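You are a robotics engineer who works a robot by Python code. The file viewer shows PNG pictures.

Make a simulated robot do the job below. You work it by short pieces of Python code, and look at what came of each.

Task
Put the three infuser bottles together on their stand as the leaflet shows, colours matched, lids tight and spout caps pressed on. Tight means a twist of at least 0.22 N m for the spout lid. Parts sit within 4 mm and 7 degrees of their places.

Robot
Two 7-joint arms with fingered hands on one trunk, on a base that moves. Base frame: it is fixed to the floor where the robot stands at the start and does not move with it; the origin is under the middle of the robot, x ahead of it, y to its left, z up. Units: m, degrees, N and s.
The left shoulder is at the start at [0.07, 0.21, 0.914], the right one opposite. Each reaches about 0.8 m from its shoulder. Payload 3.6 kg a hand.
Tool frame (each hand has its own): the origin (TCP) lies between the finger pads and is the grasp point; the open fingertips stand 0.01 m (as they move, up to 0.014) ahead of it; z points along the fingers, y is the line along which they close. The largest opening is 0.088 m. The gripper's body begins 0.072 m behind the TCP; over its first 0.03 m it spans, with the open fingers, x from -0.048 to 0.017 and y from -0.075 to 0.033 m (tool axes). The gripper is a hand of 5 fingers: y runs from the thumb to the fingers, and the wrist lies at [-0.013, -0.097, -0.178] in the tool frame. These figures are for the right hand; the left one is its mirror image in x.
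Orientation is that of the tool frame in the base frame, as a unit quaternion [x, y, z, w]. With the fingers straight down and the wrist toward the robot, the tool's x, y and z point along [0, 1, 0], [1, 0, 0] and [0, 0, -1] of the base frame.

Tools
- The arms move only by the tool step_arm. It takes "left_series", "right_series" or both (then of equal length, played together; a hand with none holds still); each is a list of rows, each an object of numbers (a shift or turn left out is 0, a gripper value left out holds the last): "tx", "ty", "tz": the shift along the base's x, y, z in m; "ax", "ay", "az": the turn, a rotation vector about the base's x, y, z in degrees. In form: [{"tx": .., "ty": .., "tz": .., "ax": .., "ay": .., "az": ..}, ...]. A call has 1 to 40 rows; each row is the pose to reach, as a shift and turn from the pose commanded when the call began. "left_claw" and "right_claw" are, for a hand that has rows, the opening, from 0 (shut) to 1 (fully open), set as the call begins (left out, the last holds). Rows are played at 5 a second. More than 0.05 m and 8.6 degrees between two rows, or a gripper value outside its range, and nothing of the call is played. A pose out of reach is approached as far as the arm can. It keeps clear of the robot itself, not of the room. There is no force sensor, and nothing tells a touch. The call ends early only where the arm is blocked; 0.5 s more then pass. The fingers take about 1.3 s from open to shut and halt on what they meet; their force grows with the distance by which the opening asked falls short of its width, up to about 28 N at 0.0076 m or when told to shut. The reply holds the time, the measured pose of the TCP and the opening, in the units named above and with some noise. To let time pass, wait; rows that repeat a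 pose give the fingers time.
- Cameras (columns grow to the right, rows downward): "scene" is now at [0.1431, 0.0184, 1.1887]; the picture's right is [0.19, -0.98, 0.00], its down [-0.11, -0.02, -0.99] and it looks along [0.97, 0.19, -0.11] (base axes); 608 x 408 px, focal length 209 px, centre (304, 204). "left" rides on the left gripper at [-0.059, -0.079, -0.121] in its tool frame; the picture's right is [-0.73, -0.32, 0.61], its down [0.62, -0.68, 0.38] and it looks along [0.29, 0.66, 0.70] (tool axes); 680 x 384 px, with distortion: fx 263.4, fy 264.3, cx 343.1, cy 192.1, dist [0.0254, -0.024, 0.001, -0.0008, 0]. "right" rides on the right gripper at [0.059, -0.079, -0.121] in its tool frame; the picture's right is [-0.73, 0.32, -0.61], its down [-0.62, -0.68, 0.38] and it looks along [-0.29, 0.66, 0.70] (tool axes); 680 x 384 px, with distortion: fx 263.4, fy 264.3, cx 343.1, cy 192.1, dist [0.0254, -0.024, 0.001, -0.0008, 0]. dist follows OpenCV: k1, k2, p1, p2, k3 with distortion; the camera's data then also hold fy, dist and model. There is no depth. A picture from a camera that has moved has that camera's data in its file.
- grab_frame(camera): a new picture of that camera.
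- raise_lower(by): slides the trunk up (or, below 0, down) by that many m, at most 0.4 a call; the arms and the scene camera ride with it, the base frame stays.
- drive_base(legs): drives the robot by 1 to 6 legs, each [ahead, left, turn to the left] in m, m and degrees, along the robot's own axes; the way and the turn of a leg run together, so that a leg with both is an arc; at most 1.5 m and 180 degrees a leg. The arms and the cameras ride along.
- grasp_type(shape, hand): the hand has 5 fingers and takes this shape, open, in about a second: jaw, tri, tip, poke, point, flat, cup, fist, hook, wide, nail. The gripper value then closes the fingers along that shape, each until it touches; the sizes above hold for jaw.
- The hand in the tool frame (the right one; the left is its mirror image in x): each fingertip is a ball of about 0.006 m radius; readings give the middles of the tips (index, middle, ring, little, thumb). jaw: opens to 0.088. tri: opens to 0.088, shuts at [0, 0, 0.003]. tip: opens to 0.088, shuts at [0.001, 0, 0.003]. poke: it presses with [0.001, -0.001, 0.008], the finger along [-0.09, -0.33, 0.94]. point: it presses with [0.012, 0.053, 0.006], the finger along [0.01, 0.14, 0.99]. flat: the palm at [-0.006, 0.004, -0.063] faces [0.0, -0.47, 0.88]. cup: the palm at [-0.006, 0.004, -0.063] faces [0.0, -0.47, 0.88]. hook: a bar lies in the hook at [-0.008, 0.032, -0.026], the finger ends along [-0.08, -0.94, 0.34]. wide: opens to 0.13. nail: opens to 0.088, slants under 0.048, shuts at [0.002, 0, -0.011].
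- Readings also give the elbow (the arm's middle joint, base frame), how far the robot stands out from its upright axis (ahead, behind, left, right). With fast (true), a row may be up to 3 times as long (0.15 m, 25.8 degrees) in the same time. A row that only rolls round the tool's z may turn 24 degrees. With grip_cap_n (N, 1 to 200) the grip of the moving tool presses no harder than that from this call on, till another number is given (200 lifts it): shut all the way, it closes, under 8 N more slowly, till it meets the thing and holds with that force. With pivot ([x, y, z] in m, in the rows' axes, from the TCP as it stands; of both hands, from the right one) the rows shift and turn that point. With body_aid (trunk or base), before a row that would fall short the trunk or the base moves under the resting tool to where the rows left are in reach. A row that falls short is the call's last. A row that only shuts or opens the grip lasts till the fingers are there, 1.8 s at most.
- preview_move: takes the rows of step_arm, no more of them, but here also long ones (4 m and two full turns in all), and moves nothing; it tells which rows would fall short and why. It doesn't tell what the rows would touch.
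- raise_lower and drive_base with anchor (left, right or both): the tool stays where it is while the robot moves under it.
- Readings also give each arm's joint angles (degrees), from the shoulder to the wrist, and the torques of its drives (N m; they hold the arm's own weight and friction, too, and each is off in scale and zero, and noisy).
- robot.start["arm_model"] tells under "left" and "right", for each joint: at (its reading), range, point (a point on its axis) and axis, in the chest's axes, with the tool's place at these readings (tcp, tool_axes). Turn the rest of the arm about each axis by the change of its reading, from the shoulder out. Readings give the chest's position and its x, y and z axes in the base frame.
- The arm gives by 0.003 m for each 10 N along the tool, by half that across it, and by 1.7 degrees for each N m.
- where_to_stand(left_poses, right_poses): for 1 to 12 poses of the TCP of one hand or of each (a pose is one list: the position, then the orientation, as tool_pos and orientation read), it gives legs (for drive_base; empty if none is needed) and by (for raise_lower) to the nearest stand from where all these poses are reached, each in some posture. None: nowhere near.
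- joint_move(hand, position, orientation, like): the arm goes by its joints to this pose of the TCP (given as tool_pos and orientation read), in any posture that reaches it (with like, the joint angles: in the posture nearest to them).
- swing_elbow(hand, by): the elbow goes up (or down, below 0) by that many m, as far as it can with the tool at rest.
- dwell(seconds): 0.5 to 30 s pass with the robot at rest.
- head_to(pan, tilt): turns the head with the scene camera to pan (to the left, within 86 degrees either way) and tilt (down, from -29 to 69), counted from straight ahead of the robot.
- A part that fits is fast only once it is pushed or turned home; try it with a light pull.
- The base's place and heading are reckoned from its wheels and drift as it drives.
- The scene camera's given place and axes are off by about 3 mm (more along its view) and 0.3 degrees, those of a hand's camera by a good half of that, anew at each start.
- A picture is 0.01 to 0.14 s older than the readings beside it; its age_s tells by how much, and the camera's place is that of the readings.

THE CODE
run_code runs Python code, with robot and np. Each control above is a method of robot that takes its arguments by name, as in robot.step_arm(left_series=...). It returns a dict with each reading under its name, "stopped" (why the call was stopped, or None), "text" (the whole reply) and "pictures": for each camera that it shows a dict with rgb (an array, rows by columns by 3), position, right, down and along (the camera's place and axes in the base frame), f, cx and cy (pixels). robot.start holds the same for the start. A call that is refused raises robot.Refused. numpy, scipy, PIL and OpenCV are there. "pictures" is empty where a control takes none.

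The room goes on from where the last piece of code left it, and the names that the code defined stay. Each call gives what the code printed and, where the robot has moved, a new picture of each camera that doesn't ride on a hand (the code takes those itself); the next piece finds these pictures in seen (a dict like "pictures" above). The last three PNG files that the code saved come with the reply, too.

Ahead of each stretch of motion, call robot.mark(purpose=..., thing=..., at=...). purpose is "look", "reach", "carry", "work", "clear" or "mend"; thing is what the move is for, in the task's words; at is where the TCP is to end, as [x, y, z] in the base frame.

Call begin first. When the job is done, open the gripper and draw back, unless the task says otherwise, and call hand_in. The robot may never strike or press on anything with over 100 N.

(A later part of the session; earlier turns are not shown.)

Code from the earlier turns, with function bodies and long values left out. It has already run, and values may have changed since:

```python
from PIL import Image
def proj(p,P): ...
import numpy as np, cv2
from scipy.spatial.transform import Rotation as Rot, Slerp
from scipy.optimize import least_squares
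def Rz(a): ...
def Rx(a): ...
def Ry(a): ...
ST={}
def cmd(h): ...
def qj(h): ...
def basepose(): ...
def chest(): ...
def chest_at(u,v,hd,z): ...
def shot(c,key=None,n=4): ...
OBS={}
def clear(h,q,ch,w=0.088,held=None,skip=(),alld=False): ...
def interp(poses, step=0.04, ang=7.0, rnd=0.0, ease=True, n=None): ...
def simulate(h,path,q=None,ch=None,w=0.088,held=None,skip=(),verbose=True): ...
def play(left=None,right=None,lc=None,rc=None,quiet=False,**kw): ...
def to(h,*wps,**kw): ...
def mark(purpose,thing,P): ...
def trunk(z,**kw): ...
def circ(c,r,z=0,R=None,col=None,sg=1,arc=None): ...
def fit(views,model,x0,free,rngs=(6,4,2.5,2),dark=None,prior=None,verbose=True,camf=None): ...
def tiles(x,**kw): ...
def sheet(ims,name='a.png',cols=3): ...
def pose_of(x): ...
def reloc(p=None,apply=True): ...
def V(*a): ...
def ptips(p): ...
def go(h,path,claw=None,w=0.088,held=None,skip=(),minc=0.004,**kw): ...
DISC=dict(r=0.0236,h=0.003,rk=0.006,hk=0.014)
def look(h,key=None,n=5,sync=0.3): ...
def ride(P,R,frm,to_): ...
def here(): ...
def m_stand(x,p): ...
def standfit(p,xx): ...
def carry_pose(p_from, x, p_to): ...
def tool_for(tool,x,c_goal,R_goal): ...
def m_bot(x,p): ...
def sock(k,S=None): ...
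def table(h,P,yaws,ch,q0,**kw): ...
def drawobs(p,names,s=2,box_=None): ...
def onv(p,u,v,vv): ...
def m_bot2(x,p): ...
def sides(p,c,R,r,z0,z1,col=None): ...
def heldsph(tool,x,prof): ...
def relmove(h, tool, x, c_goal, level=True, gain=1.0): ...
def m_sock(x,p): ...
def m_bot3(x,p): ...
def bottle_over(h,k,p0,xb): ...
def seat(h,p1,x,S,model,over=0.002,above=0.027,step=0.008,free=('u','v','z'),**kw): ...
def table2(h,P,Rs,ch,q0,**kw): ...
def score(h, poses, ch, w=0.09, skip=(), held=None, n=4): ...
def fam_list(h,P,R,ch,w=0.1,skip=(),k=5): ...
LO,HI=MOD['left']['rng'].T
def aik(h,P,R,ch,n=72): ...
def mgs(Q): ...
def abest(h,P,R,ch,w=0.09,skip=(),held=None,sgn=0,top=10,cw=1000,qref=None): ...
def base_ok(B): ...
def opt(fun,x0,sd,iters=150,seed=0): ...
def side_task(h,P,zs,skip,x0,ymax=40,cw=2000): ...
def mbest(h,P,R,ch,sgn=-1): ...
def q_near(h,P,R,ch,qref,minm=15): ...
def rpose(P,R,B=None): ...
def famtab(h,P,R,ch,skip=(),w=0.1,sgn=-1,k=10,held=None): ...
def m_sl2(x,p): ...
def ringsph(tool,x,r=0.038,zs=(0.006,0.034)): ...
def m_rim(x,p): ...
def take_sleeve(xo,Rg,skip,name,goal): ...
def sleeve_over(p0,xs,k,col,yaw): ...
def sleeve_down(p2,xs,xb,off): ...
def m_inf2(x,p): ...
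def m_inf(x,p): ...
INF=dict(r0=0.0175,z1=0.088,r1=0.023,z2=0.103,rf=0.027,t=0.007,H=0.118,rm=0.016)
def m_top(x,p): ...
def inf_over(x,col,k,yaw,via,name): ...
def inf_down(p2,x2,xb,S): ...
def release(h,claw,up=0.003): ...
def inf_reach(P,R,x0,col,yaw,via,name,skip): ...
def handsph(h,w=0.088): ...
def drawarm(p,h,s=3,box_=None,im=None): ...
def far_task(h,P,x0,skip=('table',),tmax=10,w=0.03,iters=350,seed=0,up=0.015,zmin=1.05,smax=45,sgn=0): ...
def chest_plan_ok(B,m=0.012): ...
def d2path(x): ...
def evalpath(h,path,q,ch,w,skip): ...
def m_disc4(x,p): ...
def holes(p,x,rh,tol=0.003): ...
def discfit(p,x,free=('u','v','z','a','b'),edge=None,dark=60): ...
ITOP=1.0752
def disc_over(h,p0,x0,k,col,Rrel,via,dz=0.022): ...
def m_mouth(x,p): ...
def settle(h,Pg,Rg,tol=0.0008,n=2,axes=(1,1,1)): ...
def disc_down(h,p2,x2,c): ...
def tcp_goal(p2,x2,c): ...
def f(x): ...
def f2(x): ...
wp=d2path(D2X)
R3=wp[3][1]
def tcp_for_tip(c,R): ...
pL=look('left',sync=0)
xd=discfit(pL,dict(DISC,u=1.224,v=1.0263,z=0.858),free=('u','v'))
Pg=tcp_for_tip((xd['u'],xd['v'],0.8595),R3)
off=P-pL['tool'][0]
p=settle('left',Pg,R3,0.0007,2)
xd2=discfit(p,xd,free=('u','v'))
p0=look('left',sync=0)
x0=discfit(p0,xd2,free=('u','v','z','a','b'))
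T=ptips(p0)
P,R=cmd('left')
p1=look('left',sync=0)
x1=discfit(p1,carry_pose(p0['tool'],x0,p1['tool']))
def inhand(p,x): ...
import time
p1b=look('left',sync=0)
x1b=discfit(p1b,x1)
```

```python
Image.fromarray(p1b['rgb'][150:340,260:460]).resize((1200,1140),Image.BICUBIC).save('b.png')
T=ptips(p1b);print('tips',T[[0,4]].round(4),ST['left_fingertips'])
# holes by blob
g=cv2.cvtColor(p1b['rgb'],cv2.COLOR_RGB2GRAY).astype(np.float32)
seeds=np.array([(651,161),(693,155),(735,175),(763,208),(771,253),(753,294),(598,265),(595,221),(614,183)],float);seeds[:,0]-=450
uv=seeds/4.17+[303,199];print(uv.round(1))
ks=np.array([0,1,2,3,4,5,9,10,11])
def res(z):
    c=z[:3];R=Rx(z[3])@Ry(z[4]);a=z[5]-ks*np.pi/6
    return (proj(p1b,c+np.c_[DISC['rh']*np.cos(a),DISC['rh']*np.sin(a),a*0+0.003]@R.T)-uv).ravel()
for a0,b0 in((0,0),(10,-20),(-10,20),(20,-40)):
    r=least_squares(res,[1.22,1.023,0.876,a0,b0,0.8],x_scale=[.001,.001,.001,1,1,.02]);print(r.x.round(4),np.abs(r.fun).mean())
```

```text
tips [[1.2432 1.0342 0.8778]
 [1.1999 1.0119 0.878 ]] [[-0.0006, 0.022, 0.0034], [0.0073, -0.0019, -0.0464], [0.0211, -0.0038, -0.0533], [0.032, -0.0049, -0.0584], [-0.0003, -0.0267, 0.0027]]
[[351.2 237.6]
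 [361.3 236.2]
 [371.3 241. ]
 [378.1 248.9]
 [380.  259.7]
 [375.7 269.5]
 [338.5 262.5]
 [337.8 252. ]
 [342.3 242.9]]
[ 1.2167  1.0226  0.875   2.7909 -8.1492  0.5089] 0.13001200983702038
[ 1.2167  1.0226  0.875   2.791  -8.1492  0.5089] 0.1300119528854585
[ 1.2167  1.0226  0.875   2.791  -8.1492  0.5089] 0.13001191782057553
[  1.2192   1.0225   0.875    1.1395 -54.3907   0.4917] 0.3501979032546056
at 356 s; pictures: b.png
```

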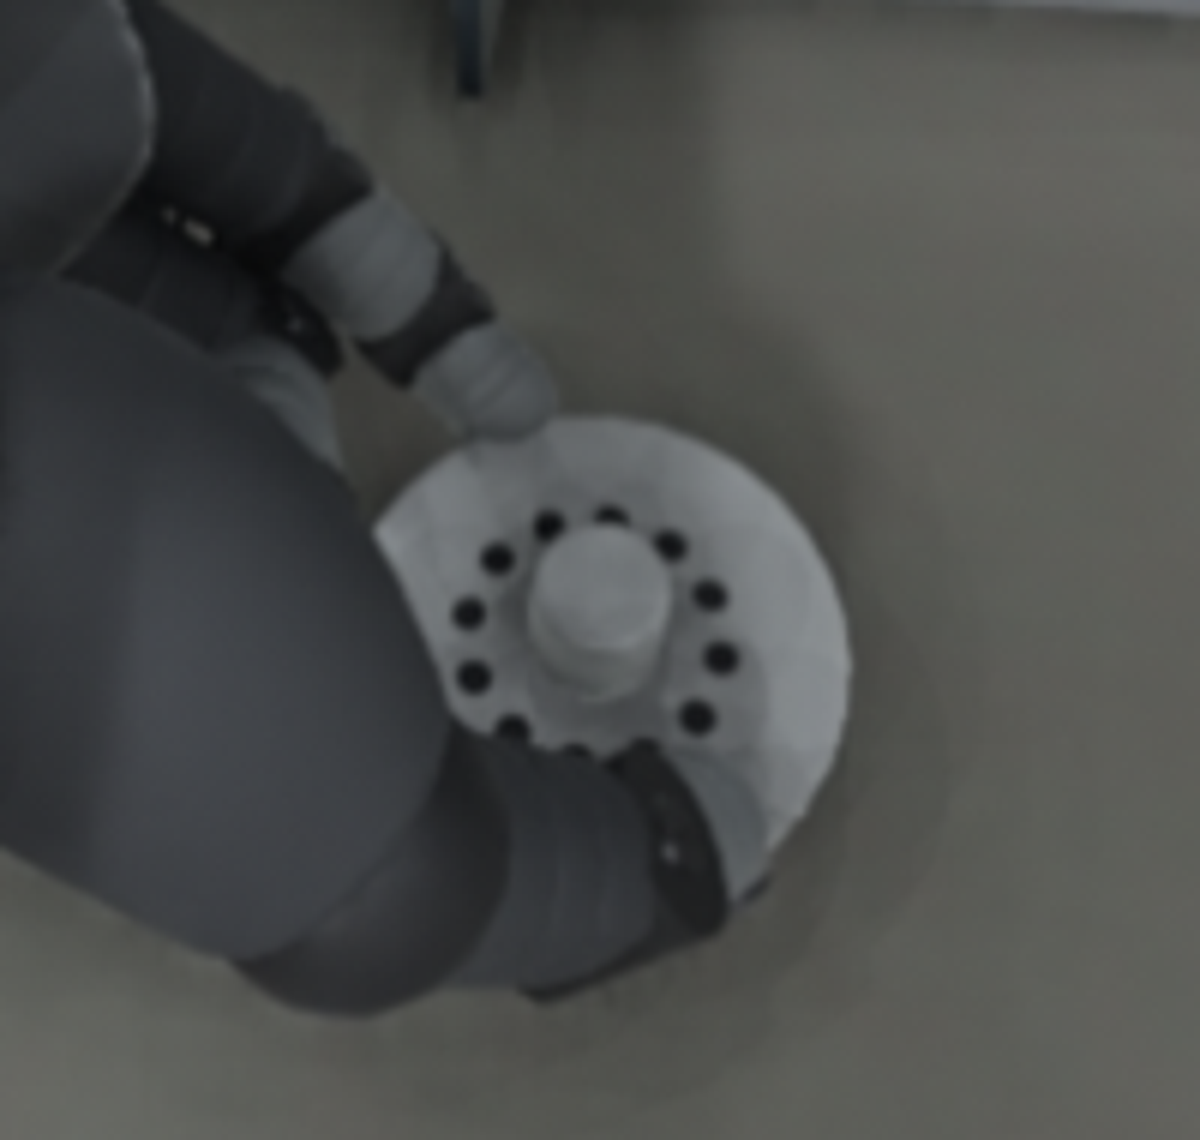

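```python
x1c=discfit(p1b,dict(x1b,u=1.2167,v=1.0226,z=0.875,a=2.8,b=-8.1))
p1d=look('left',sync=0);x1d=discfit(p1d,x1c);print(inhand(p1b,x1c),inhand(p1d,x1d),ST['left_width'],ST['time_s'])
def drawtips(p,x,box=(300,190,420,330),s=7):
    im=cv2.resize(p['rgb'][box[1]:box[3],box[0]:box[2]],None,fx=s,fy=s,interpolation=cv2.INTER_CUBIC).copy()
    im=np.clip(im*1.6,0,255).astype(np.uint8)
    for t in ptips(p)[[0,1,4]]:
        uv=proj(p,t)[0];d=np.linalg.norm(t-p['position']);cv2.circle(im,tuple(((uv-box[:2])*s).astype(int).tolist()),int(0.006/d*264*s*1.02),(255,0,0),1)
    c,R=pose_of(x)
    for r_,z_ in((x['r'],0),(x['r'],x['h']),(0.017,-0.008)):
        a=np.linspace(0,6.28,90);
        for q in (proj(p,c+np.c_[r_*np.cos(a),r_*np.sin(a),a*0+z_]@R.T)-box[:2])*s: cv2.circle(im,(int(q[0]),int(q[1])),1,(255,0,255) if z_>=0 else (0,255,0),-1)
    return im
Image.fromarray(drawtips(p1d,x1d)).save('a.png')
c,R=pose_of(x1d);print(((ptips(p1d)[[0,4]]-c)@R*1000).round(1))
```

```text
{'u': 1.2168, 'v': 1.0223, 'z': 0.8745, 'a': 2.5722, 'b': -6.1866} holes 11 edges 95 med 0.17
{'u': 1.2168, 'v': 1.0223, 'z': 0.8745, 'a': 2.5439, 'b': -6.2826} holes 11 edges 92 med 0.17
(array([ 2.9, -6.9,  4.7]), array([-0.619, -0.113, -0.777])) (array([ 2.9, -6.9,  4.8]), array([-0.618, -0.114, -0.778])) 0.0355 355.8
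[[ 26.5  12.   -0.1]
 [-16.4 -10.2   5.9]]
at 356 s; pictures: a.png
```

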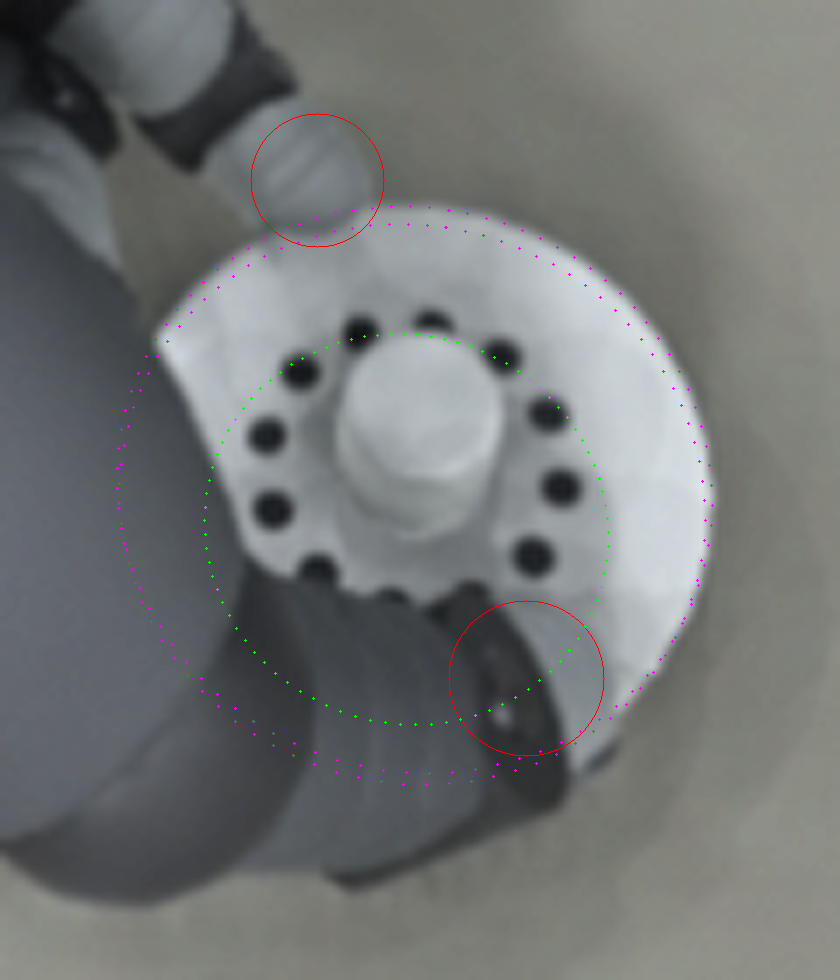

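```python
pH,xH=p1d,x1d
hb=heldsph(pH['tool'],xH,[(0.002,0.024)]);print(hb)
S=sock(1);print(basepose())
for B in [(0.541,0.724,-20.4),(0.47,0.75,-20.4),(0.40,0.776,-20.4),(0.35,0.795,-20.4)]:
  for z in (1.09,1.2,1.3,1.38):
    ch=chest_at(*B,z);row=[]
    for yw in range(-90,61,15):
        Pe,Re=tool_for(pH['tool'],xH,V(S[0],S[1],ITOP+0.006),Rz(yw))
        b=abest('left',Pe,Re,ch,w=0.05,skip=('rbot',),sgn=-1,top=5)
        row.append(int(b[0]))
    print(B,z,row)
```

```text
[[ 0.00167114 -0.00711893  0.00321832  0.024     ]]
[  0.54112178   0.72396236 -20.35620918]
(0.541, 0.724, -20.4) 1.09 [12, -99, -99, -99, -99, -99, -99, -99, -99, -99, -99]
(0.541, 0.724, -20.4) 1.2 [-99, -99, -99, -99, -99, -99, -99, -99, -99, -99, -99]
(0.541, 0.724, -20.4) 1.3 [-99, -99, -99, -99, -99, -99, -99, -99, -99, -99, -99]
(0.541, 0.724, -20.4) 1.38 [15, 10, -99, -99, -99, -99, -99, -99, -99, -99, -99]
(0.47, 0.75, -20.4) 1.09 [14, 20, 13, -99, -99, -99, -99, -99, -99, -99, -99]
(0.47, 0.75, -20.4) 1.2 [19, 12, -99, -99, -99, -99, -99, -99, -99, -99, -99]
(0.47, 0.75, -20.4) 1.3 [21, 14, -99, -99, -99, -99, -99, -99, -99, -99, -99]
(0.47, 0.75, -20.4) 1.38 [28, 21, 15, -99, -99, -99, -99, -99, -99, -99, -99]
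(0.4, 0.776, -20.4) 1.09 [14, 22, 26, 19, 12, -99, -99, -99, -99, -99, -99]
(0.4, 0.776, -20.4) 1.2 [24, 27, 19, 11, -99, -99, -99, -99, -99, -99, 6]
(0.4, 0.776, -20.4) 1.3 [31, 29, 21, 13, -99, -99, -99, -99, -99, -99, 2]
(0.4, 0.776, -20.4) 1.38 [35, 35, 27, 20, 14, -99, -99, -99, -89, -99, -99]
(0.35, 0.795, -20.4) 1.09 [13, 21, 30, 28, 22, 17, 14, 10, -99, -99, 0]
(0.35, 0.795, -20.4) 1.2 [22, 31, 30, 22, 15, -99, -99, -99, 4, 4, 3]
(0.35, 0.795, -20.4) 1.3 [28, 35, 32, 24, 17, 11, -99, -99, -99, 1, 2]
(0.35, 0.795, -20.4) 1.38 [31, 35, 35, 30, 23, 19, 7, -56, -95, -99, -99]
at 356 s; pictures: none, as the robot has not moved
```

```python
B=tuple(basepose())
for k in (1,0):
  S=sock(k)
  for z in (1.3,1.35,1.39):
    ch=chest_at(*B,z);row=[]
    for yw in range(-140,-59,10):
        Pe,Re=tool_for(pH['tool'],xH,V(S[0],S[1],ITOP+0.006),Rz(yw))
        b=abest('left',Pe,Re,ch,w=0.05,skip=('rbot' if k else 'tbot',),sgn=-1,top=5)
        row.append(int(b[0]))
    print(k,z,row)
S=sock(1);ch=chest_at(*B,1.39)
for yw in (-90,-100,-110):
    Pe,Re=tool_for(pH['tool'],xH,V(S[0],S[1],ITOP+0.006),Rz(yw));print(yw,abest('left',Pe,Re,ch,w=0.05,skip=('rbot',),sgn=-1))
print(HI,LO)
```

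```text
1 1.3 [15, 17, 17, 14, 11, -99, -99, -99, -99]
1 1.35 [18, 21, 21, 18, 15, 12, -99, -99, -99]
1 1.39 [21, 27, 25, 22, 19, 16, 13, 10, -99]
0 1.3 [23, 27, 24, 19, 15, 10, -99, -99, -99]
0 1.35 [24, 27, 27, 23, 18, 14, -99, -99, -99]
0 1.39 [24, 27, 27, 27, 23, 18, 14, 10, -99]
-90 (np.float64(16.7), 17, (0.043, 'tbot', 'tip'), [-40, 73, 7, 137, 95, -47, -2])
-100 (np.float64(19.8), 20, (0.039, 'tbot', 'fing'), [-10, 82, -24, 134, 105, -45, -12])
-110 (np.float64(22.6), 23, (0.035, 'tbot', 'fing'), [77, 82, -114, 131, 115, -43, -22])
[170. 147. 147. 144. 164.  81. 172.] [ -66.  -23. -147.    2. -164.  -81. -172.]
at 356 s; pictures: none, as the robot has not moved
```

```python
P,R=cmd('left');B=tuple(basepose());z0=chest()[0][2]
Pe,Re=tool_for(pH['tool'],xH,V(S[0],S[1],ITOP+0.022),Rz(-110))
Rlev=Rz(110)@Re
print('levelling',np.degrees(Rot.from_matrix(Rlev@R.T).as_rotvec()).round(1))
for Px,yw in ((V(1.10,1.10,0.93),-15),(V(1.08,1.08,0.92),-20),(V(1.07,1.05,0.91),-25)):
    path1=to('left',(P+[-0.02,0.015,0.012],R),(Px,Rz(yw)@Rlev),rnd=0.7,step=0.03,ang=6)
    s=simulate('left',path1,w=0.036,held=hb)
    print([ (dz,clear('left',s['q'],chest_at(*B,z0+dz),0.036,hb)) for dz in (0.05,0.1,0.15,0.2,0.25,0.3)])
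    ch=chest_at(*B,1.39)
    path2=interp([(Px+[0,0,1.39-z0],Rz(yw)@Rlev),(Pe+[0.02,0.05,0.04],Rz(20)@Re),(Pe,Re)],rnd=1.0,step=0.03,ang=7)
    s2=simulate('left',path2,q=s['q'],ch=ch,w=0.036,held=hb,skip=('rbot',))
print([ (dz,clear('right',qj('right'),chest_at(*B,z0+dz),0.036)) for dz in (0.0,0.05,0.1,0.15,0.2,0.25,0.3)])
```

```text
levelling [-2.6  6.1  0.2]
left n 7 ikerr 0.0000 jmargin (35, 2, 6) clear [(0.029, 'table', 'curl', 0), (0.029, 'tray', 'held', 4), (0.037, 'shelf', 'cam', 0), (0.054, 'leaflet', 'cam', 0)] q [79.0, 112.0, -87.0, 98.0, 118.0, -41.0, 23.0]
[(0.05, (0.085, 'rbot', 'upper')), (0.1, (0.066, 'shelf', 'held')), (0.15, (0.044, 'shelf', 'held')), (0.2, (0.046, 'shelf', 'held')), (0.25, (0.075, 'shelf', 'held')), (0.3, (0.116, 'shelf', 'held'))]
left n 16 ikerr 0.0000 jmargin (17, 4, 12) clear [(0.048, 'tbot', 'fing', 15), (0.078, 'CHEST', 'held', 15), (0.095, 'rsl', 'held', 15), (0.096, 'board', 'curl', 9)] q [79.0, 83.0, -112.0, 133.0, 115.0, -45.0, -20.0]
left n 7 ikerr 0.0000 jmargin (34, 2, 6) clear [(0.022, 'tray', 'held', 4), (0.03, 'table', 'curl', 0), (0.037, 'shelf', 'cam', 0), (0.054, 'leaflet', 'cam', 0)] q [80.0, 113.0, -89.0, 102.0, 121.0, -41.0, 18.0]
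[(0.05, (0.079, 'tray', 'held')), (0.1, (0.06, 'shelf', 'fing')), (0.15, (0.04, 'shelf', 'fing')), (0.2, (0.043, 'shelf', 'tip')), (0.25, (0.071, 'shelf', 'tip')), (0.3, (0.11, 'shelf', 'held'))]
left n 15 ikerr 0.0000 jmargin (17, 4, 11) clear [(0.048, 'tbot', 'fing', 14), (0.078, 'CHEST', 'held', 14), (0.095, 'rsl', 'held', 14), (0.096, 'board', 'curl', 8)] q [78.0, 83.0, -112.0, 133.0, 115.0, -45.0, -20.0]
left n 7 ikerr 0.0000 jmargin (34, 2, 6) clear [(0.022, 'tray', 'held', 6), (0.03, 'table', 'curl', 0), (0.037, 'shelf', 'cam', 0), (0.054, 'leaflet', 'cam', 0)] q [79.0, 113.0, -91.0, 106.0, 121.0, -40.0, 16.0]
[(0.05, (0.071, 'tray', 'held')), (0.1, (0.049, 'shelf', 'fing')), (0.15, (0.029, 'shelf', 'fing')), (0.2, (0.033, 'shelf', 'fing')), (0.25, (0.063, 'shelf', 'tip')), (0.3, (0.103, 'leaflet', 'tip'))]
left n 14 ikerr 0.0000 jmargin (17, 4, 10) clear [(0.048, 'tbot', 'fing', 13), (0.078, 'CHEST', 'held', 13), (0.093, 'board', 'curl', 7), (0.095, 'rsl', 'held', 13)] q [77.0, 83.0, -110.0, 133.0, 115.0, -46.0, -20.0]
[(0.0, (0.133, 'digits2', 'tip')), (0.05, (0.18, 'digits2', 'tip')), (0.1, (0.189, 'CHEST', 'upper')), (0.15, (0.189, 'CHEST', 'upper')), (0.2, (0.189, 'CHEST', 'upper')), (0.25, (0.189, 'CHEST', 'upper')), (0.3, (0.189, 'CHEST', 'upper'))]
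at 356 s; pictures: none, as the robot has not moved
```

```python
pS=shot('scene',n=6);reloc(pS,apply=False);MO={}
ims=[]
for k,col in((1,'red'),(0,'teal')):
    S_=sock(k);MO[col]=fit([pS],m_mouth,dict(INF,u=S_[0],v=S_[1],z=ITOP-0.1193,col=col),['u','v'],rngs=(4,3,2));ims+=tiles(MO[col],size=450);print(S_)
path1=to('left',(P+[-0.02,0.015,0.012],R),(V(1.09,1.10,0.935),Rz(-18)@Rlev),rnd=0.7,step=0.03,ang=6)
go('left',path1,w=0.036,held=hb)
p2=look('left');x2=discfit(p2,carry_pose(pH['tool'],xH,p2['tool']));print(inhand(p2,x2))
sheet(ims+[x2['_im']])
```

```text
drift [-0.0002 -0.      0.0043] n 186 med 0.04
{'u': 0.821, 'v': 0.8189} sd [0.0002, 0.0002] n [77] med px 0.15
[0.8223529  0.81750179 0.86740863]
{'u': 0.8274, 'v': 0.7038} sd [0.0002, 0.0002] n [87] med px 0.24
[0.8281008  0.70246392 0.86740863]
left n 7 ikerr 0.0000 jmargin (34, 2, 6) clear [(0.03, 'table', 'curl', 0), (0.031, 'tray', 'held', 4), (0.037, 'shelf', 'cam', 0), (0.054, 'leaflet', 'cam', 0)] q [80.0, 113.0, -87.0, 98.0, 121.0, -44.0, 18.0]
left at [1.0902 1.0986 0.9368] err mm [ 0.2 -1.4  1.8] deg [-0.2  0.  -0.2] w 0.0356 q [82.0, 113.0, -87.0, 99.0, 120.0, -46.0, 19.0]
{'u': 1.0824, 'v': 1.0954, 'z': 0.9295, 'a': -1.2002, 'b': -0.1607} holes 10 edges 115 med 0.18
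(array([ 2.9, -6.6,  5.2]), array([-0.603, -0.111, -0.79 ]))
at 358 s; pictures: scene, a.png
```

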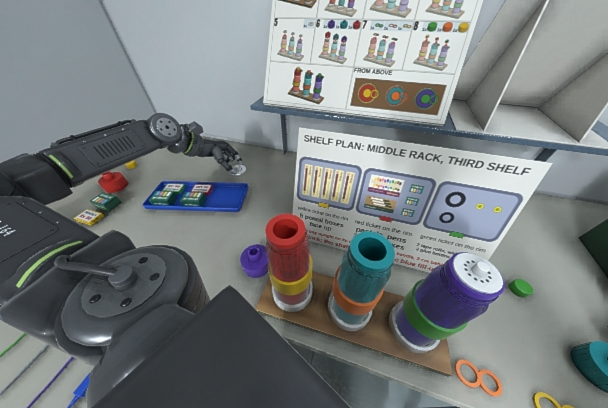

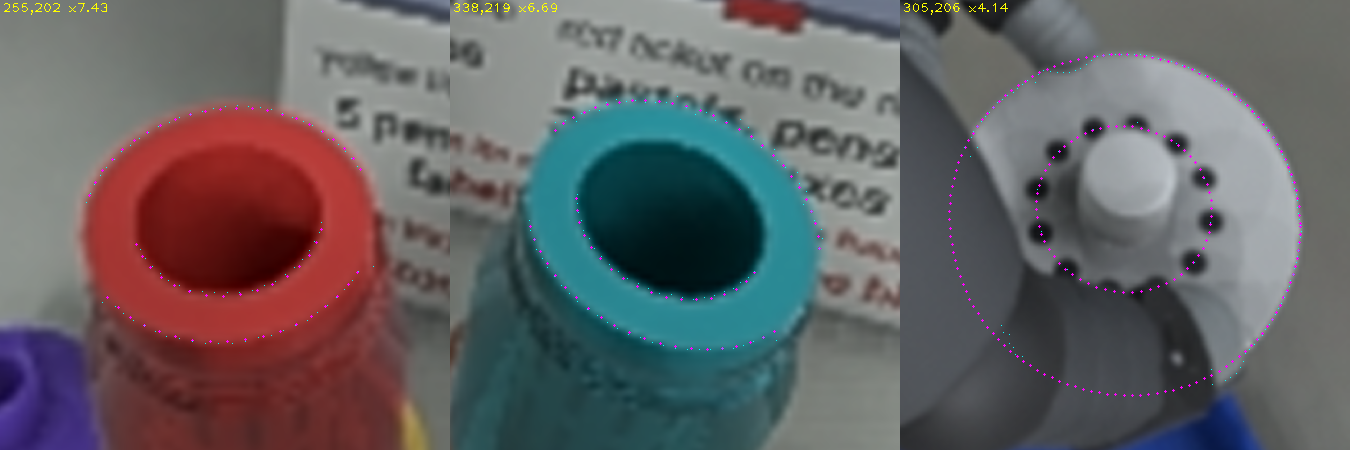

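```python
trunk(1.39)
S=V(MO['red']['u'],MO['red']['v'],ITOP)
p2=look('left');x2=discfit(p2,carry_pose(pH['tool'],xH,p2['tool']));print(inhand(p2,x2))
Pe,Re=tool_for(pH['tool'],xH,S+[0,0,0.022],Rz(-110))
Pv=Pe+[0.03,0.035,0.025]
go('left',to('left',(Pv+[0.05,0.07,0.04],Rz(30)@Re),(Pv,Rz(5)@Re),rnd=1.0,step=0.03,ang=7),w=0.036,held=hb)
p3=look('left');x3=discfit(p3,carry_pose(p2['tool'],x2,p3['tool']));print(inhand(p3,x3))
xi=fit([p3],m_mouth,dict(INF,u=S[0],v=S[1],z=ITOP-0.1193,col='red'),['u','v'],rngs=(4,3,2))
sheet([x3['_im']]+tiles(xi,size=450));Image.fromarray(p3['rgb']).resize((1360,768),Image.BICUBIC).save('b.png')
```

```text
chest z 1.3908
{'u': 1.0827, 'v': 1.0951, 'z': 1.2342, 'a': -2.3096, 'b': 0.4441} holes 10 edges 109 med 0.26
(array([ 2.3, -6.6,  5.3]), array([-0.59 , -0.098, -0.801]))
left n 14 ikerr 0.0000 jmargin (24, 4, 13) clear [(0.026, 'rbot', 'held', 13), (0.092, 'board', 'curl', 9), (0.096, 'tbot', 'tip', 13), (0.114, 'CHEST', 'held', 13)] q [84.0, 92.0, -111.0, 130.0, 122.0, -53.0, -24.0]
left at [0.8526 0.8482 1.1269] err mm [-0.1  1.5 -0. ] deg [-0.1 -0.1  0.2] w 0.0368 q [80.0, 92.0, -106.0, 131.0, 122.0, -53.0, -24.0]
{'u': 0.8511, 'v': 0.854, 'z': 1.123, 'a': -0.5911, 'b': 1.8167} holes 11 edges 132 med 0.18
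(array([ 2.4, -6.4,  4.8]), array([-0.59 , -0.116, -0.799]))
{'u': 0.8229, 'v': 0.819} sd [0.0001, 0.0002] n [117] med px 0.66
at 366 s; pictures: scene, a.png, b.png
```

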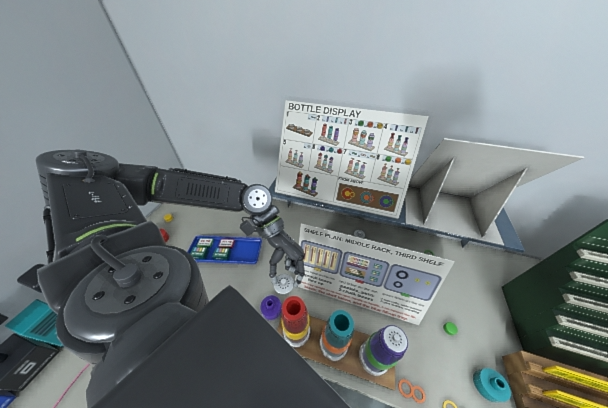

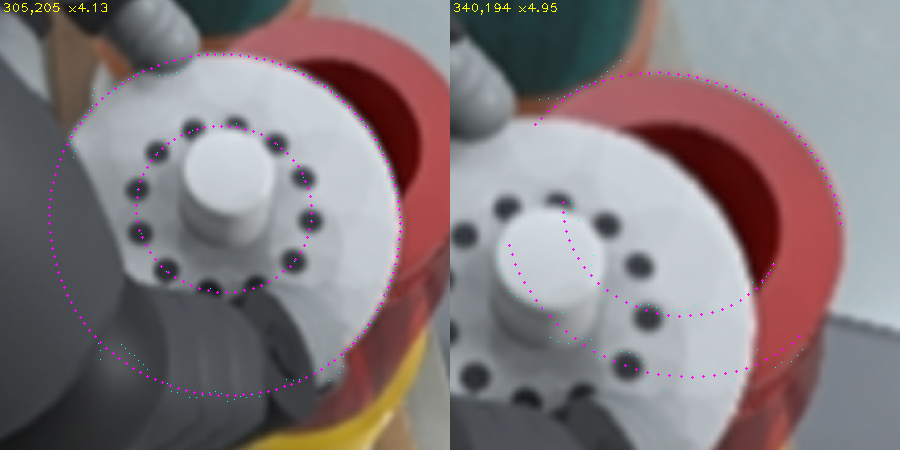

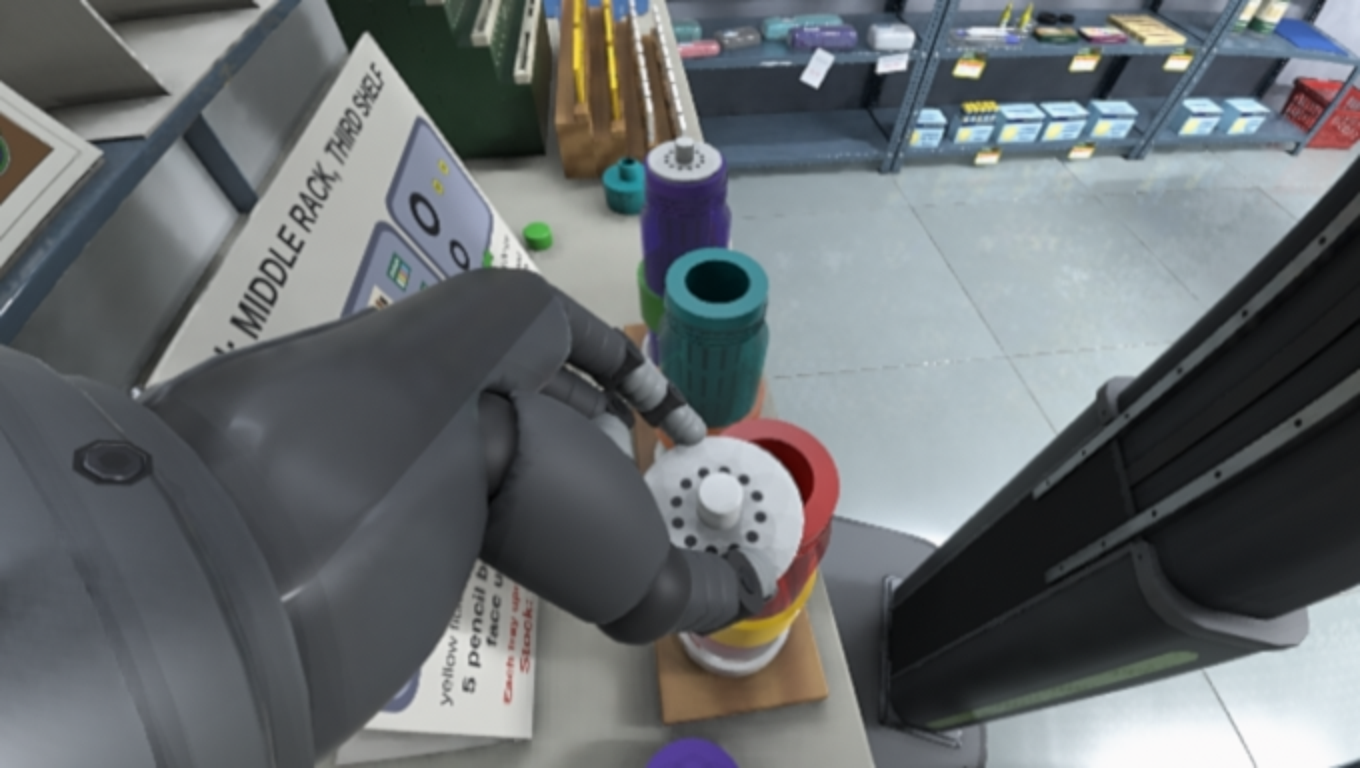

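```python
def discmask(p,x,extra=3):
    c,R=pose_of(x);a=np.linspace(0,6.283,60);m=np.zeros(p['rgb'].shape[:2],np.uint8)
    for z_ in (0,x['h']):
        cv2.fillConvexPoly(m,proj(p,c+np.c_[x['r']*np.cos(a),x['r']*np.sin(a),a*0+z_]@R.T).round().astype(np.int32),1)
    for t in ptips(p)[[0,4]]:
        cv2.circle(m,tuple(proj(p,t)[0].round().astype(int).tolist()),13,1,-1)
    return cv2.dilate(m,np.ones((2*extra+1,)*2,np.uint8))==0
def m_mouth2(x,p):
    c=V(x['u'],x['v'],x['z'])
    return [circ(c,x['rf'],0,None,x['col'],1,-75),circ(c,x['rm'],0,None,None,-1,None)]
q=dict(p3);q['mask']=discmask(p3,x3)
xr=fit([q],m_mouth2,dict(u=0.822,v=0.819,z=ITOP,rf=0.027,rm=0.0175,col='red'),['u','v'],rngs=(3,2,1.5))
xt=fit([p3],m_mouth2,dict(u=0.828,v=0.7035,z=ITOP,rf=0.027,rm=0.0175,col='teal'),['u','v'],rngs=(3,2,1.5))
pS2=shot('scene',n=6);reloc(pS2,apply=False)
xr2=fit([pS2],m_mouth2,dict(u=0.822,v=0.819,z=ITOP,rf=0.027,rm=0.0175,col='red'),['u','v'],rngs=(3,2,1.5))
xt2=fit([pS2],m_mouth2,dict(u=0.828,v=0.7035,z=ITOP,rf=0.027,rm=0.0175,col='teal'),['u','v'],rngs=(3,2,1.5))
xt3=fit([pS2,p3,pS],m_mouth2,dict(u=0.828,v=0.7035,z=ITOP,rf=0.027,rm=0.0175,col='teal'),['u','v','z','rf','rm'],rngs=(3,2,1.5))
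xr3=fit([pS2,q,pS],m_mouth2,dict(u=0.822,v=0.819,z=ITOP,rf=0.027,rm=0.0175,col='red'),['u','v','z'],rngs=(3,2,1.5))
x3s=discfit(pS2,x3,free=('u','v'))
sheet(tiles(xr,size=400)+tiles(xt,size=400)+tiles(xr2,size=400)+tiles(xt2,size=400)+[cv2.resize(x3s['_im'],(400,400))])
```

```text
{'u': 0.823, 'v': 0.8193} sd [0.0001, 0.0002] n [79] med px 0.20
{'u': 0.8293, 'v': 0.7036} sd [0.0002, 0.0002] n [95] med px 0.23
drift [-0.0002  0.0001  0.0077] n 236 med 0.04
{'u': 0.8211, 'v': 0.819} sd [0.0004, 0.0004] n [51] med px 0.15
{'u': 0.8272, 'v': 0.7036} sd [0.0003, 0.0004] n [56] med px 0.16
{'u': 0.8285, 'v': 0.7032, 'z': 1.0743, 'rf': 0.0269, 'rm': 0.0171} sd [0.0002, 0.0002, 0.0002, 0.0002, 0.0001] n [55, 93, 87] med px 0.29
{'u': 0.8222, 'v': 0.8191, 'z': 1.0741} sd [0.0001, 0.0001, 0.0002] n [51, 79, 77] med px 0.21
{'u': 0.8479, 'v': 0.8516} holes 11 edges 42 med 0.23
at 366 s; pictures: a.png
```

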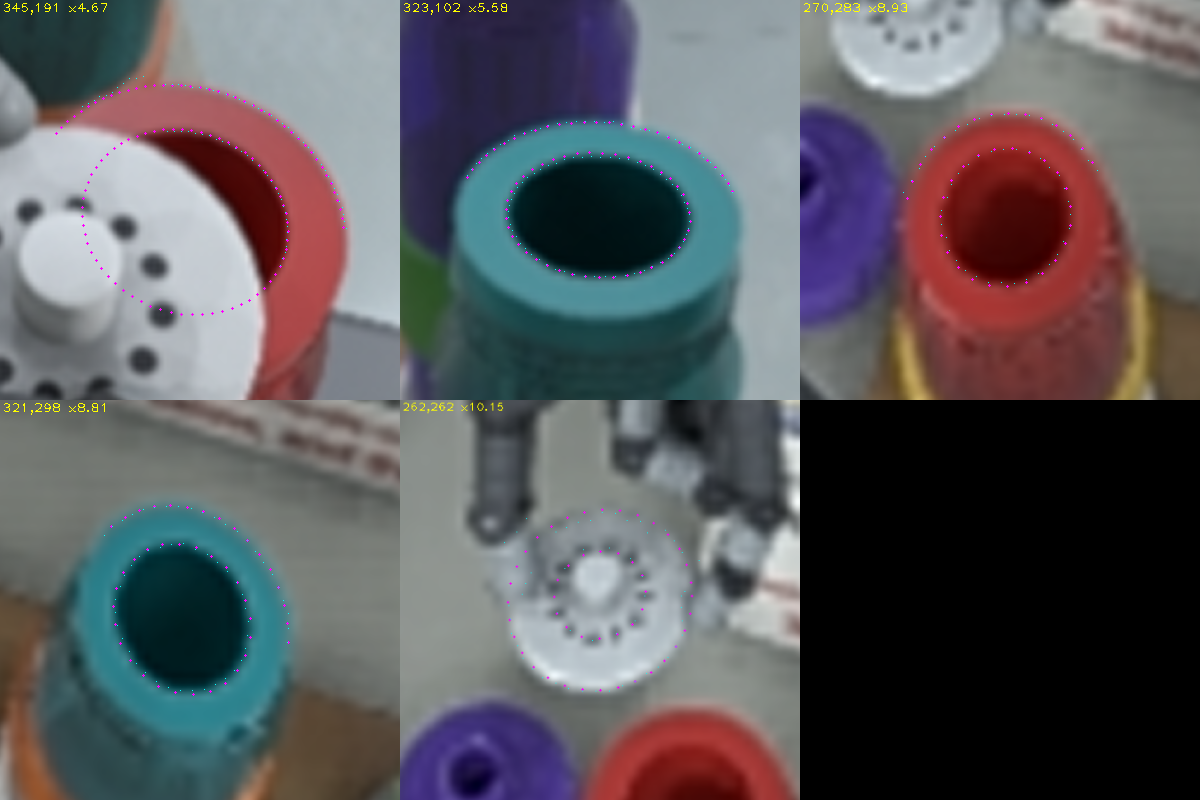

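```python
x3.update(u=0.851,v=0.8531,z=1.1215);C=V(0.8229,0.8188,1.0745)
Pn,Rn=relmove('left',p3['tool'],x3,C+[0,0,0.0125])
mark('carry','strainer for the red bottle',Pn-[0,0,0.008])
go('left',to('left',(Pn+[0.002,0.002,0.012],Rn),(Pn,Rn),step=0.018,rnd=0.5),w=0.036,skip=('rbot',))
p4=look('left',sync=0);x4=discfit(p4,carry_pose(p3['tool'],x3,p4['tool']));print(inhand(p4,x4),'carried',[round(carry_pose(p3['tool'],x3,p4['tool'])[k],4) for k in 'uvz'])
pS3=shot('scene',n=6);x4s=discfit(pS3,dict(x4,z=x4['z']-0.0012),free=('u','v'))
sheet([x4['_im'],x4s['_im']])
```

```text
left n 5 ikerr 0.0000 jmargin (19, 4, 3) clear [(0.045, 'tbot', 'fing', 4), (0.096, 'CHEST', 'tip', 4), (0.102, 'rsl', 'tip', 4), (0.112, 'tsl', 'tip', 4)] q [75.0, 85.0, -111.0, 135.0, 110.0, -41.0, -16.0]
left at [0.8251 0.8113 1.0933] err mm [ 0.3 -1.2  0.7] deg [-0.2 -0.1 -0.2] w 0.0368 q [73.0, 85.0, -109.0, 135.0, 110.0, -40.0, -16.0]
{'u': 0.8229, 'v': 0.8179, 'z': 1.0887, 'a': -0.2048, 'b': -0.6937} holes 11 edges 129 med 0.15
(array([ 2.5, -6.4,  4.6]), array([-0.6  , -0.118, -0.791])) carried [np.float64(0.8227), np.float64(0.8169), np.float64(1.0871)]
{'u': 0.8213, 'v': 0.8159} holes 12 edges 41 med 0.37
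at 368 s; pictures: scene, a.png
```

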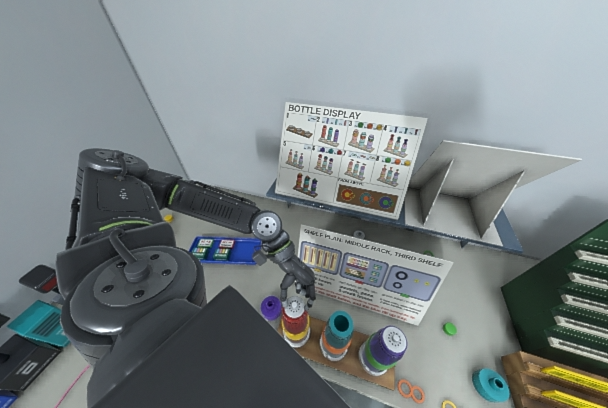

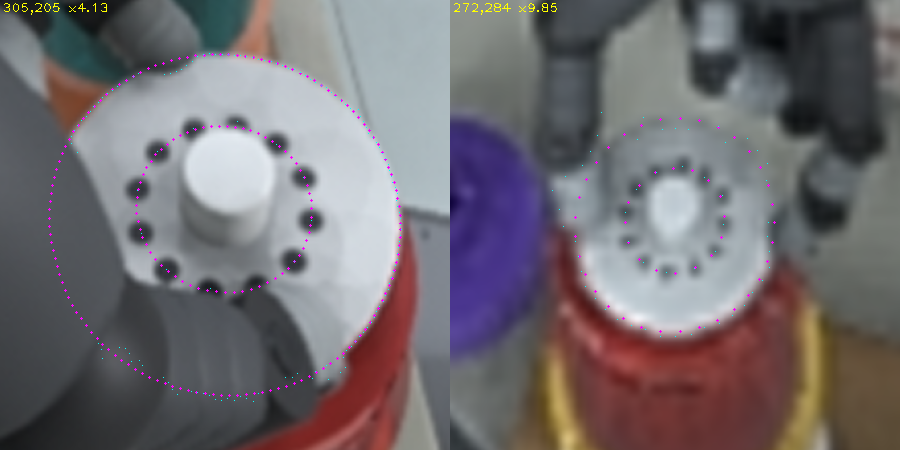

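```python
goal=p4['tool'][0]+V(0.0002,0.0023,-0.003)
P,R=cmd('left');play(left=[(P+V(0.0002,0.0021,-0.003),R)])
p5=settle('left',goal,R,0.0007,1,axes=(1,1,0))
P,R=cmd('left');play(left=[(P-[0,0,d],R) for d in (0.003,0.0055)]);print(ST['left_joint torques'])
p5=look('left',sync=0);xc=carry_pose(p4['tool'],x4,p5['tool']);x5=discfit(p5,xc);print(inhand(p5,x5))
pS3=shot('scene',n=6);x5s=discfit(pS3,dict(x5,z=x5['z']-0.0012),free=('u','v'))
sheet([x5['_im'],x5s['_im']])
```

```text
left at [0.8253 0.8141 1.0889] err mm [ 0.4 -0.6 -0.7] deg [-0.2 -0.1 -0.2] w 0.0366 q [72.0, 85.0, -109.0, 134.0, 110.0, -40.0, -17.0]
settled err mm [ 0.6 -0.3  0.5]
left at [0.8255 0.8129 1.0845] err mm [ 0.1 -0.4  0.4] deg [-0.2 -0.1 -0.2] w 0.037 q [72.0, 84.0, -109.0, 134.0, 110.0, -40.0, -17.0]
[3.33, 1.69, 3.09, 1.32, 0.17, 0.27, -0.11]
{'u': 0.8231, 'v': 0.8208, 'z': 1.0806, 'a': 0.5857, 'b': -5.7567} holes 11 edges 128 med 0.16
(array([ 2.8, -6.5,  4.3]), array([-0.668, -0.126, -0.734]))
{'u': 0.8221, 'v': 0.8171} holes 12 edges 41 med 0.34
at 369 s; pictures: scene, a.png
```

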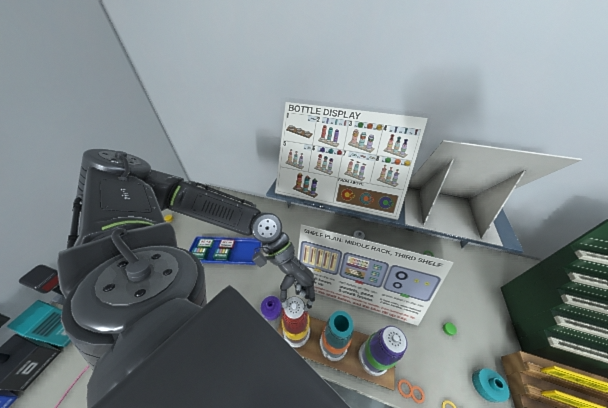

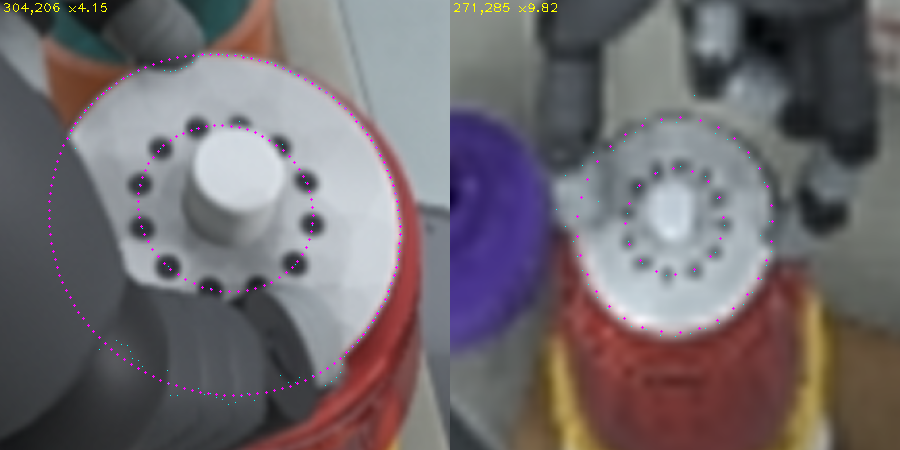

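```python
P,R=cmd('left');play(left=[(P+V(-0.0015,0,0),R),(P+V(-0.0015,0,-0.001),R)]);print(ST['left_joint torques'])
p6=look('left',sync=0);xc=carry_pose(p5['tool'],x5,p6['tool']);x6=discfit(p6,xc);print(inhand(p6,x6))
pS3=shot('scene',n=6);x6s=discfit(pS3,dict(x6,z=x6['z']-0.0012),free=('u','v'))
sheet([x6['_im'],x6s['_im']])
```

```text
left at [0.8253 0.813  1.0848] err mm [ 1.4 -0.3  1.7] deg [-0.3 -0.2 -0. ] w 0.0371 q [72.0, 85.0, -110.0, 134.0, 109.0, -39.0, -18.0]
[2.66, 2.07, 3.06, 1.17, 0.12, -0.07, -0.15]
{'u': 0.8222, 'v': 0.8203, 'z': 1.0805, 'a': -0.3788, 'b': -2.6472} holes 11 edges 123 med 0.16
(array([ 2.7, -6.6,  4.4]), array([-0.624, -0.128, -0.771]))
{'u': 0.8205, 'v': 0.8171} holes 11 edges 40 med 0.32
at 370 s; pictures: scene, a.png
```

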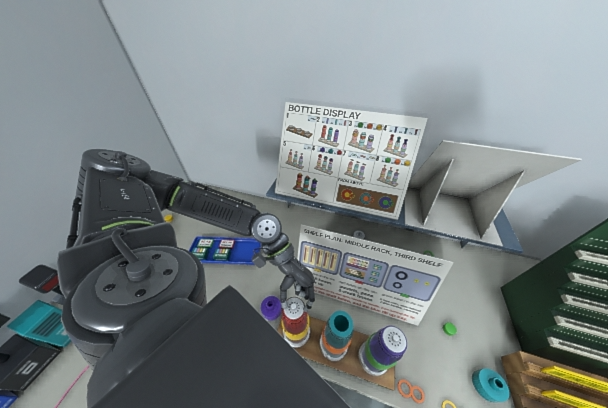

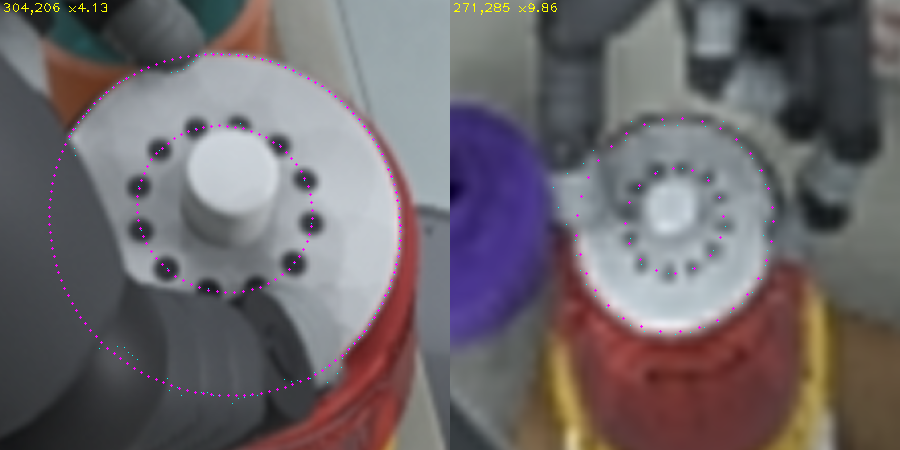

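```python
P,R=cmd('left');mark('clear','strainer on the red bottle',P+[0.02,0.03,0.05])
play(left=[(P+V(0,0,0.001),R)],quiet=True);play(left=[(P+V(0,0,0.001),R)],lc=0.7)
p7=look('left',sync=0);x7=discfit(p7,dict(x6,z=1.0757,a=0,b=0,u=0.8229,v=0.8195))
pS3=shot('scene',n=6);x7s=discfit(pS3,dict(x7,z=1.0747),free=('u','v'))
sheet([x7['_im'],x7s['_im']])
```

```text
left at [0.8255 0.8129 1.0848] err mm [ 1.7 -0.4  0.7] deg [-0.2 -0.1 -0.2] w 0.063 q [72.0, 84.0, -109.0, 134.0, 109.0, -39.0, -17.0]
{'u': 0.821, 'v': 0.8211, 'z': 1.0767, 'a': 0.4103, 'b': 0.3135} holes 12 edges 115 med 0.12
{'u': 0.8215, 'v': 0.8184} holes 12 edges 43 med 0.21
at 372 s; pictures: scene, a.png
```

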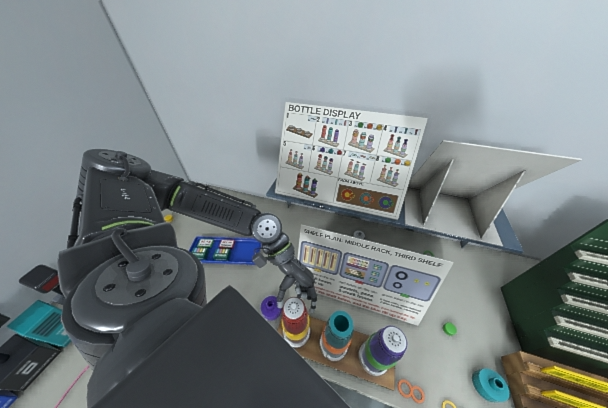

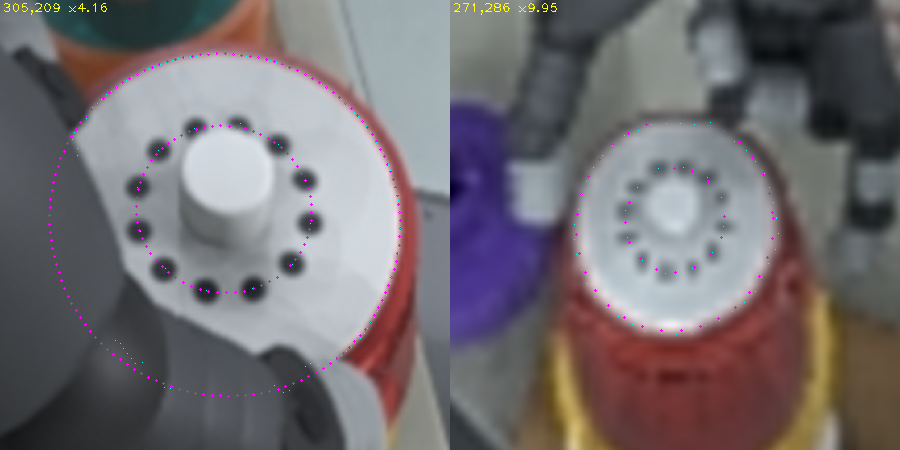

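```python
OBS['rbot']=('c',np.array([0.8225,0.8185]),0.033,0.86,1.09)
def ypr(R):
    # Rdown(yaw,tilt,side) params
    M=R@np.array([[0,1.,0],[1,0,0],[0,0,-1]]).T
    a=Rot.from_matrix(M).as_euler('ZXY',degrees=True);return np.round([a[0],-a[2],a[1]],1)
for w in wp:print(w[0].round(3),ypr(w[1]))
B=tuple(basepose());P,R=cmd('left');print(ypr(R))
Px=wp[4][0]+[0,0,1.3908-1.09]
pathA=to('left',(P+[0.004,0.004,0.025],R),(P+[0.08,0.1,0.08],Rz(35)@R),(Px,wp[4][1]),rnd=0.8)
sA=simulate('left',pathA,w=0.062,skip=('rbot',))
chD=chest_at(*B,1.09)
print([clear('left',sA['q'],chest_at(*B,z),0.062) for z in np.arange(1.39,1.08,-0.05)])
pathB=interp(wp[::-1][:4],rnd=0.5,step=0.035)
sB=simulate('left',pathB,q=sA['q'],ch=chD,w=0.062)
for q,(P_,R_) in zip(sB['qs'],pathB):print(P_.round(3),q.round(),clear('left',q,chD,0.062,alld=True)[:3])
```

```text
[1.264 0.688 0.862] [ -5.1  -0.  -39. ]
[1.264 0.688 0.878] [ -5.1  -0.  -39. ]
[1.201 0.84  0.89 ] [ 11.4  -0.  -39. ]
[1.188 1.02  0.895] [ 27.9   0.  -39. ]
[1.1  1.13 0.94] [ 34.5   0.  -39. ]
[-71.6  -8.3 -36.2]
left n 18 ikerr 0.0000 jmargin (19, 4, 1) clear [(0.044, 'tbot', 'tip', 0), (0.094, 'board', 'curl', 4), (0.103, 'CHEST', 'tip', 0), (0.109, 'rsl', 'tip', 0)] q [44.0, 122.0, -72.0, 110.0, 92.0, -11.0, 69.0]
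[(0.153, 'leaflet', 'tip'), (0.116, 'shelf', 'tip'), (0.09, 'shelf', 'tip'), (0.084, 'shelf', 'tip'), (0.097, 'shelf', 'tip'), (0.078, 'rbot', 'upper'), (0.057, 'traybox', 'curl')]
left n 16 ikerr 0.0000 jmargin (27, 2, 0) clear [(0.021, 'table', 'curl', 15), (0.022, 'board', 'fore', 15), (0.027, 'shelf', 'wrist', 12), (0.032, 'wall', 'fing', 15)] q [63.0, 44.0, -60.0, 75.0, 69.0, -43.0, 53.0]
[1.111 1.117 0.935] [ 42. 120. -69. 110.  86. -11.  75.] [(0.059, 'traybox', 'curl'), (0.062, 'tray', 'tip'), (0.069, 'rbot', 'upper')]
[1.13  1.092 0.925] [ 41. 115. -67. 110.  74. -14.  86.] [(0.053, 'tray', 'tip'), (0.068, 'table', 'curl'), (0.069, 'rbot', 'upper')]
[1.15  1.068 0.915] [ 43. 110. -65. 108.  68. -18.  90.] [(0.054, 'tray', 'tip'), (0.058, 'table', 'curl'), (0.063, 'shelf', 'cam')]
[1.17  1.043 0.905] [ 44. 104. -63. 106.  64. -22.  91.] [(0.048, 'table', 'curl'), (0.051, 'shelf', 'cam'), (0.054, 'tray', 'curl')]
[1.186 1.017 0.896] [ 44.  98. -61. 104.  61. -25.  91.] [(0.039, 'table', 'curl'), (0.044, 'shelf', 'cam'), (0.061, 'tray', 'curl')]
[1.191 0.986 0.894] [ 45.  94. -60. 105.  60. -28.  91.] [(0.037, 'table', 'curl'), (0.043, 'shelf', 'cam'), (0.061, 'leaflet', 'cam')]
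[1.193 0.953 0.893] [ 45.  91. -58. 106.  58. -31.  90.] [(0.036, 'table', 'curl'), (0.043, 'shelf', 'cam'), (0.061, 'leaflet', 'cam')]
[1.196 0.92  0.892] [ 46.  86. -57. 106.  57. -34.  89.] [(0.035, 'table', 'curl'), (0.043, 'shelf', 'cam'), (0.055, 'board', 'cam')]
[1.198 0.887 0.891] [ 48.  82. -56. 106.  57. -37.  87.] [(0.035, 'table', 'curl'), (0.042, 'shelf', 'cam'), (0.048, 'board', 'cam')]
[1.2   0.855 0.89 ] [ 49.  77. -56. 106.  56. -39.  85.] [(0.034, 'table', 'curl'), (0.039, 'board', 'wrist'), (0.042, 'shelf', 'cam')]
[1.208 0.823 0.889] [ 51.  71. -56. 103.  57. -41.  81.] [(0.032, 'board', 'wrist'), (0.032, 'table', 'curl'), (0.037, 'rib2b', 'cam')]
[1.221 0.793 0.886] [ 54.  65. -57.  98.  59. -42.  76.] [(0.029, 'table', 'curl'), (0.03, 'shelf', 'wrist'), (0.035, 'board', 'fore')]
[1.233 0.763 0.884] [ 56.  59. -58.  92.  61. -43.  70.] [(0.027, 'shelf', 'wrist'), (0.027, 'table', 'curl'), (0.036, 'board', 'fore')]
[1.246 0.732 0.881] [ 59.  53. -59.  86.  64. -43.  64.] [(0.024, 'table', 'curl'), (0.028, 'shelf', 'wrist'), (0.031, 'board', 'fore')]
[1.258 0.702 0.879] [ 62.  47. -60.  79.  67. -43.  57.] [(0.022, 'table', 'curl'), (0.025, 'board', 'fore'), (0.03, 'shelf', 'wrist')]
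[1.264 0.688 0.878] [ 63.  44. -60.  75.  69. -43.  53.] [(0.021, 'table', 'curl'), (0.022, 'board', 'fore'), (0.031, 'shelf', 'wrist')]
at 372 s; pictures: none, as the robot has not moved
```

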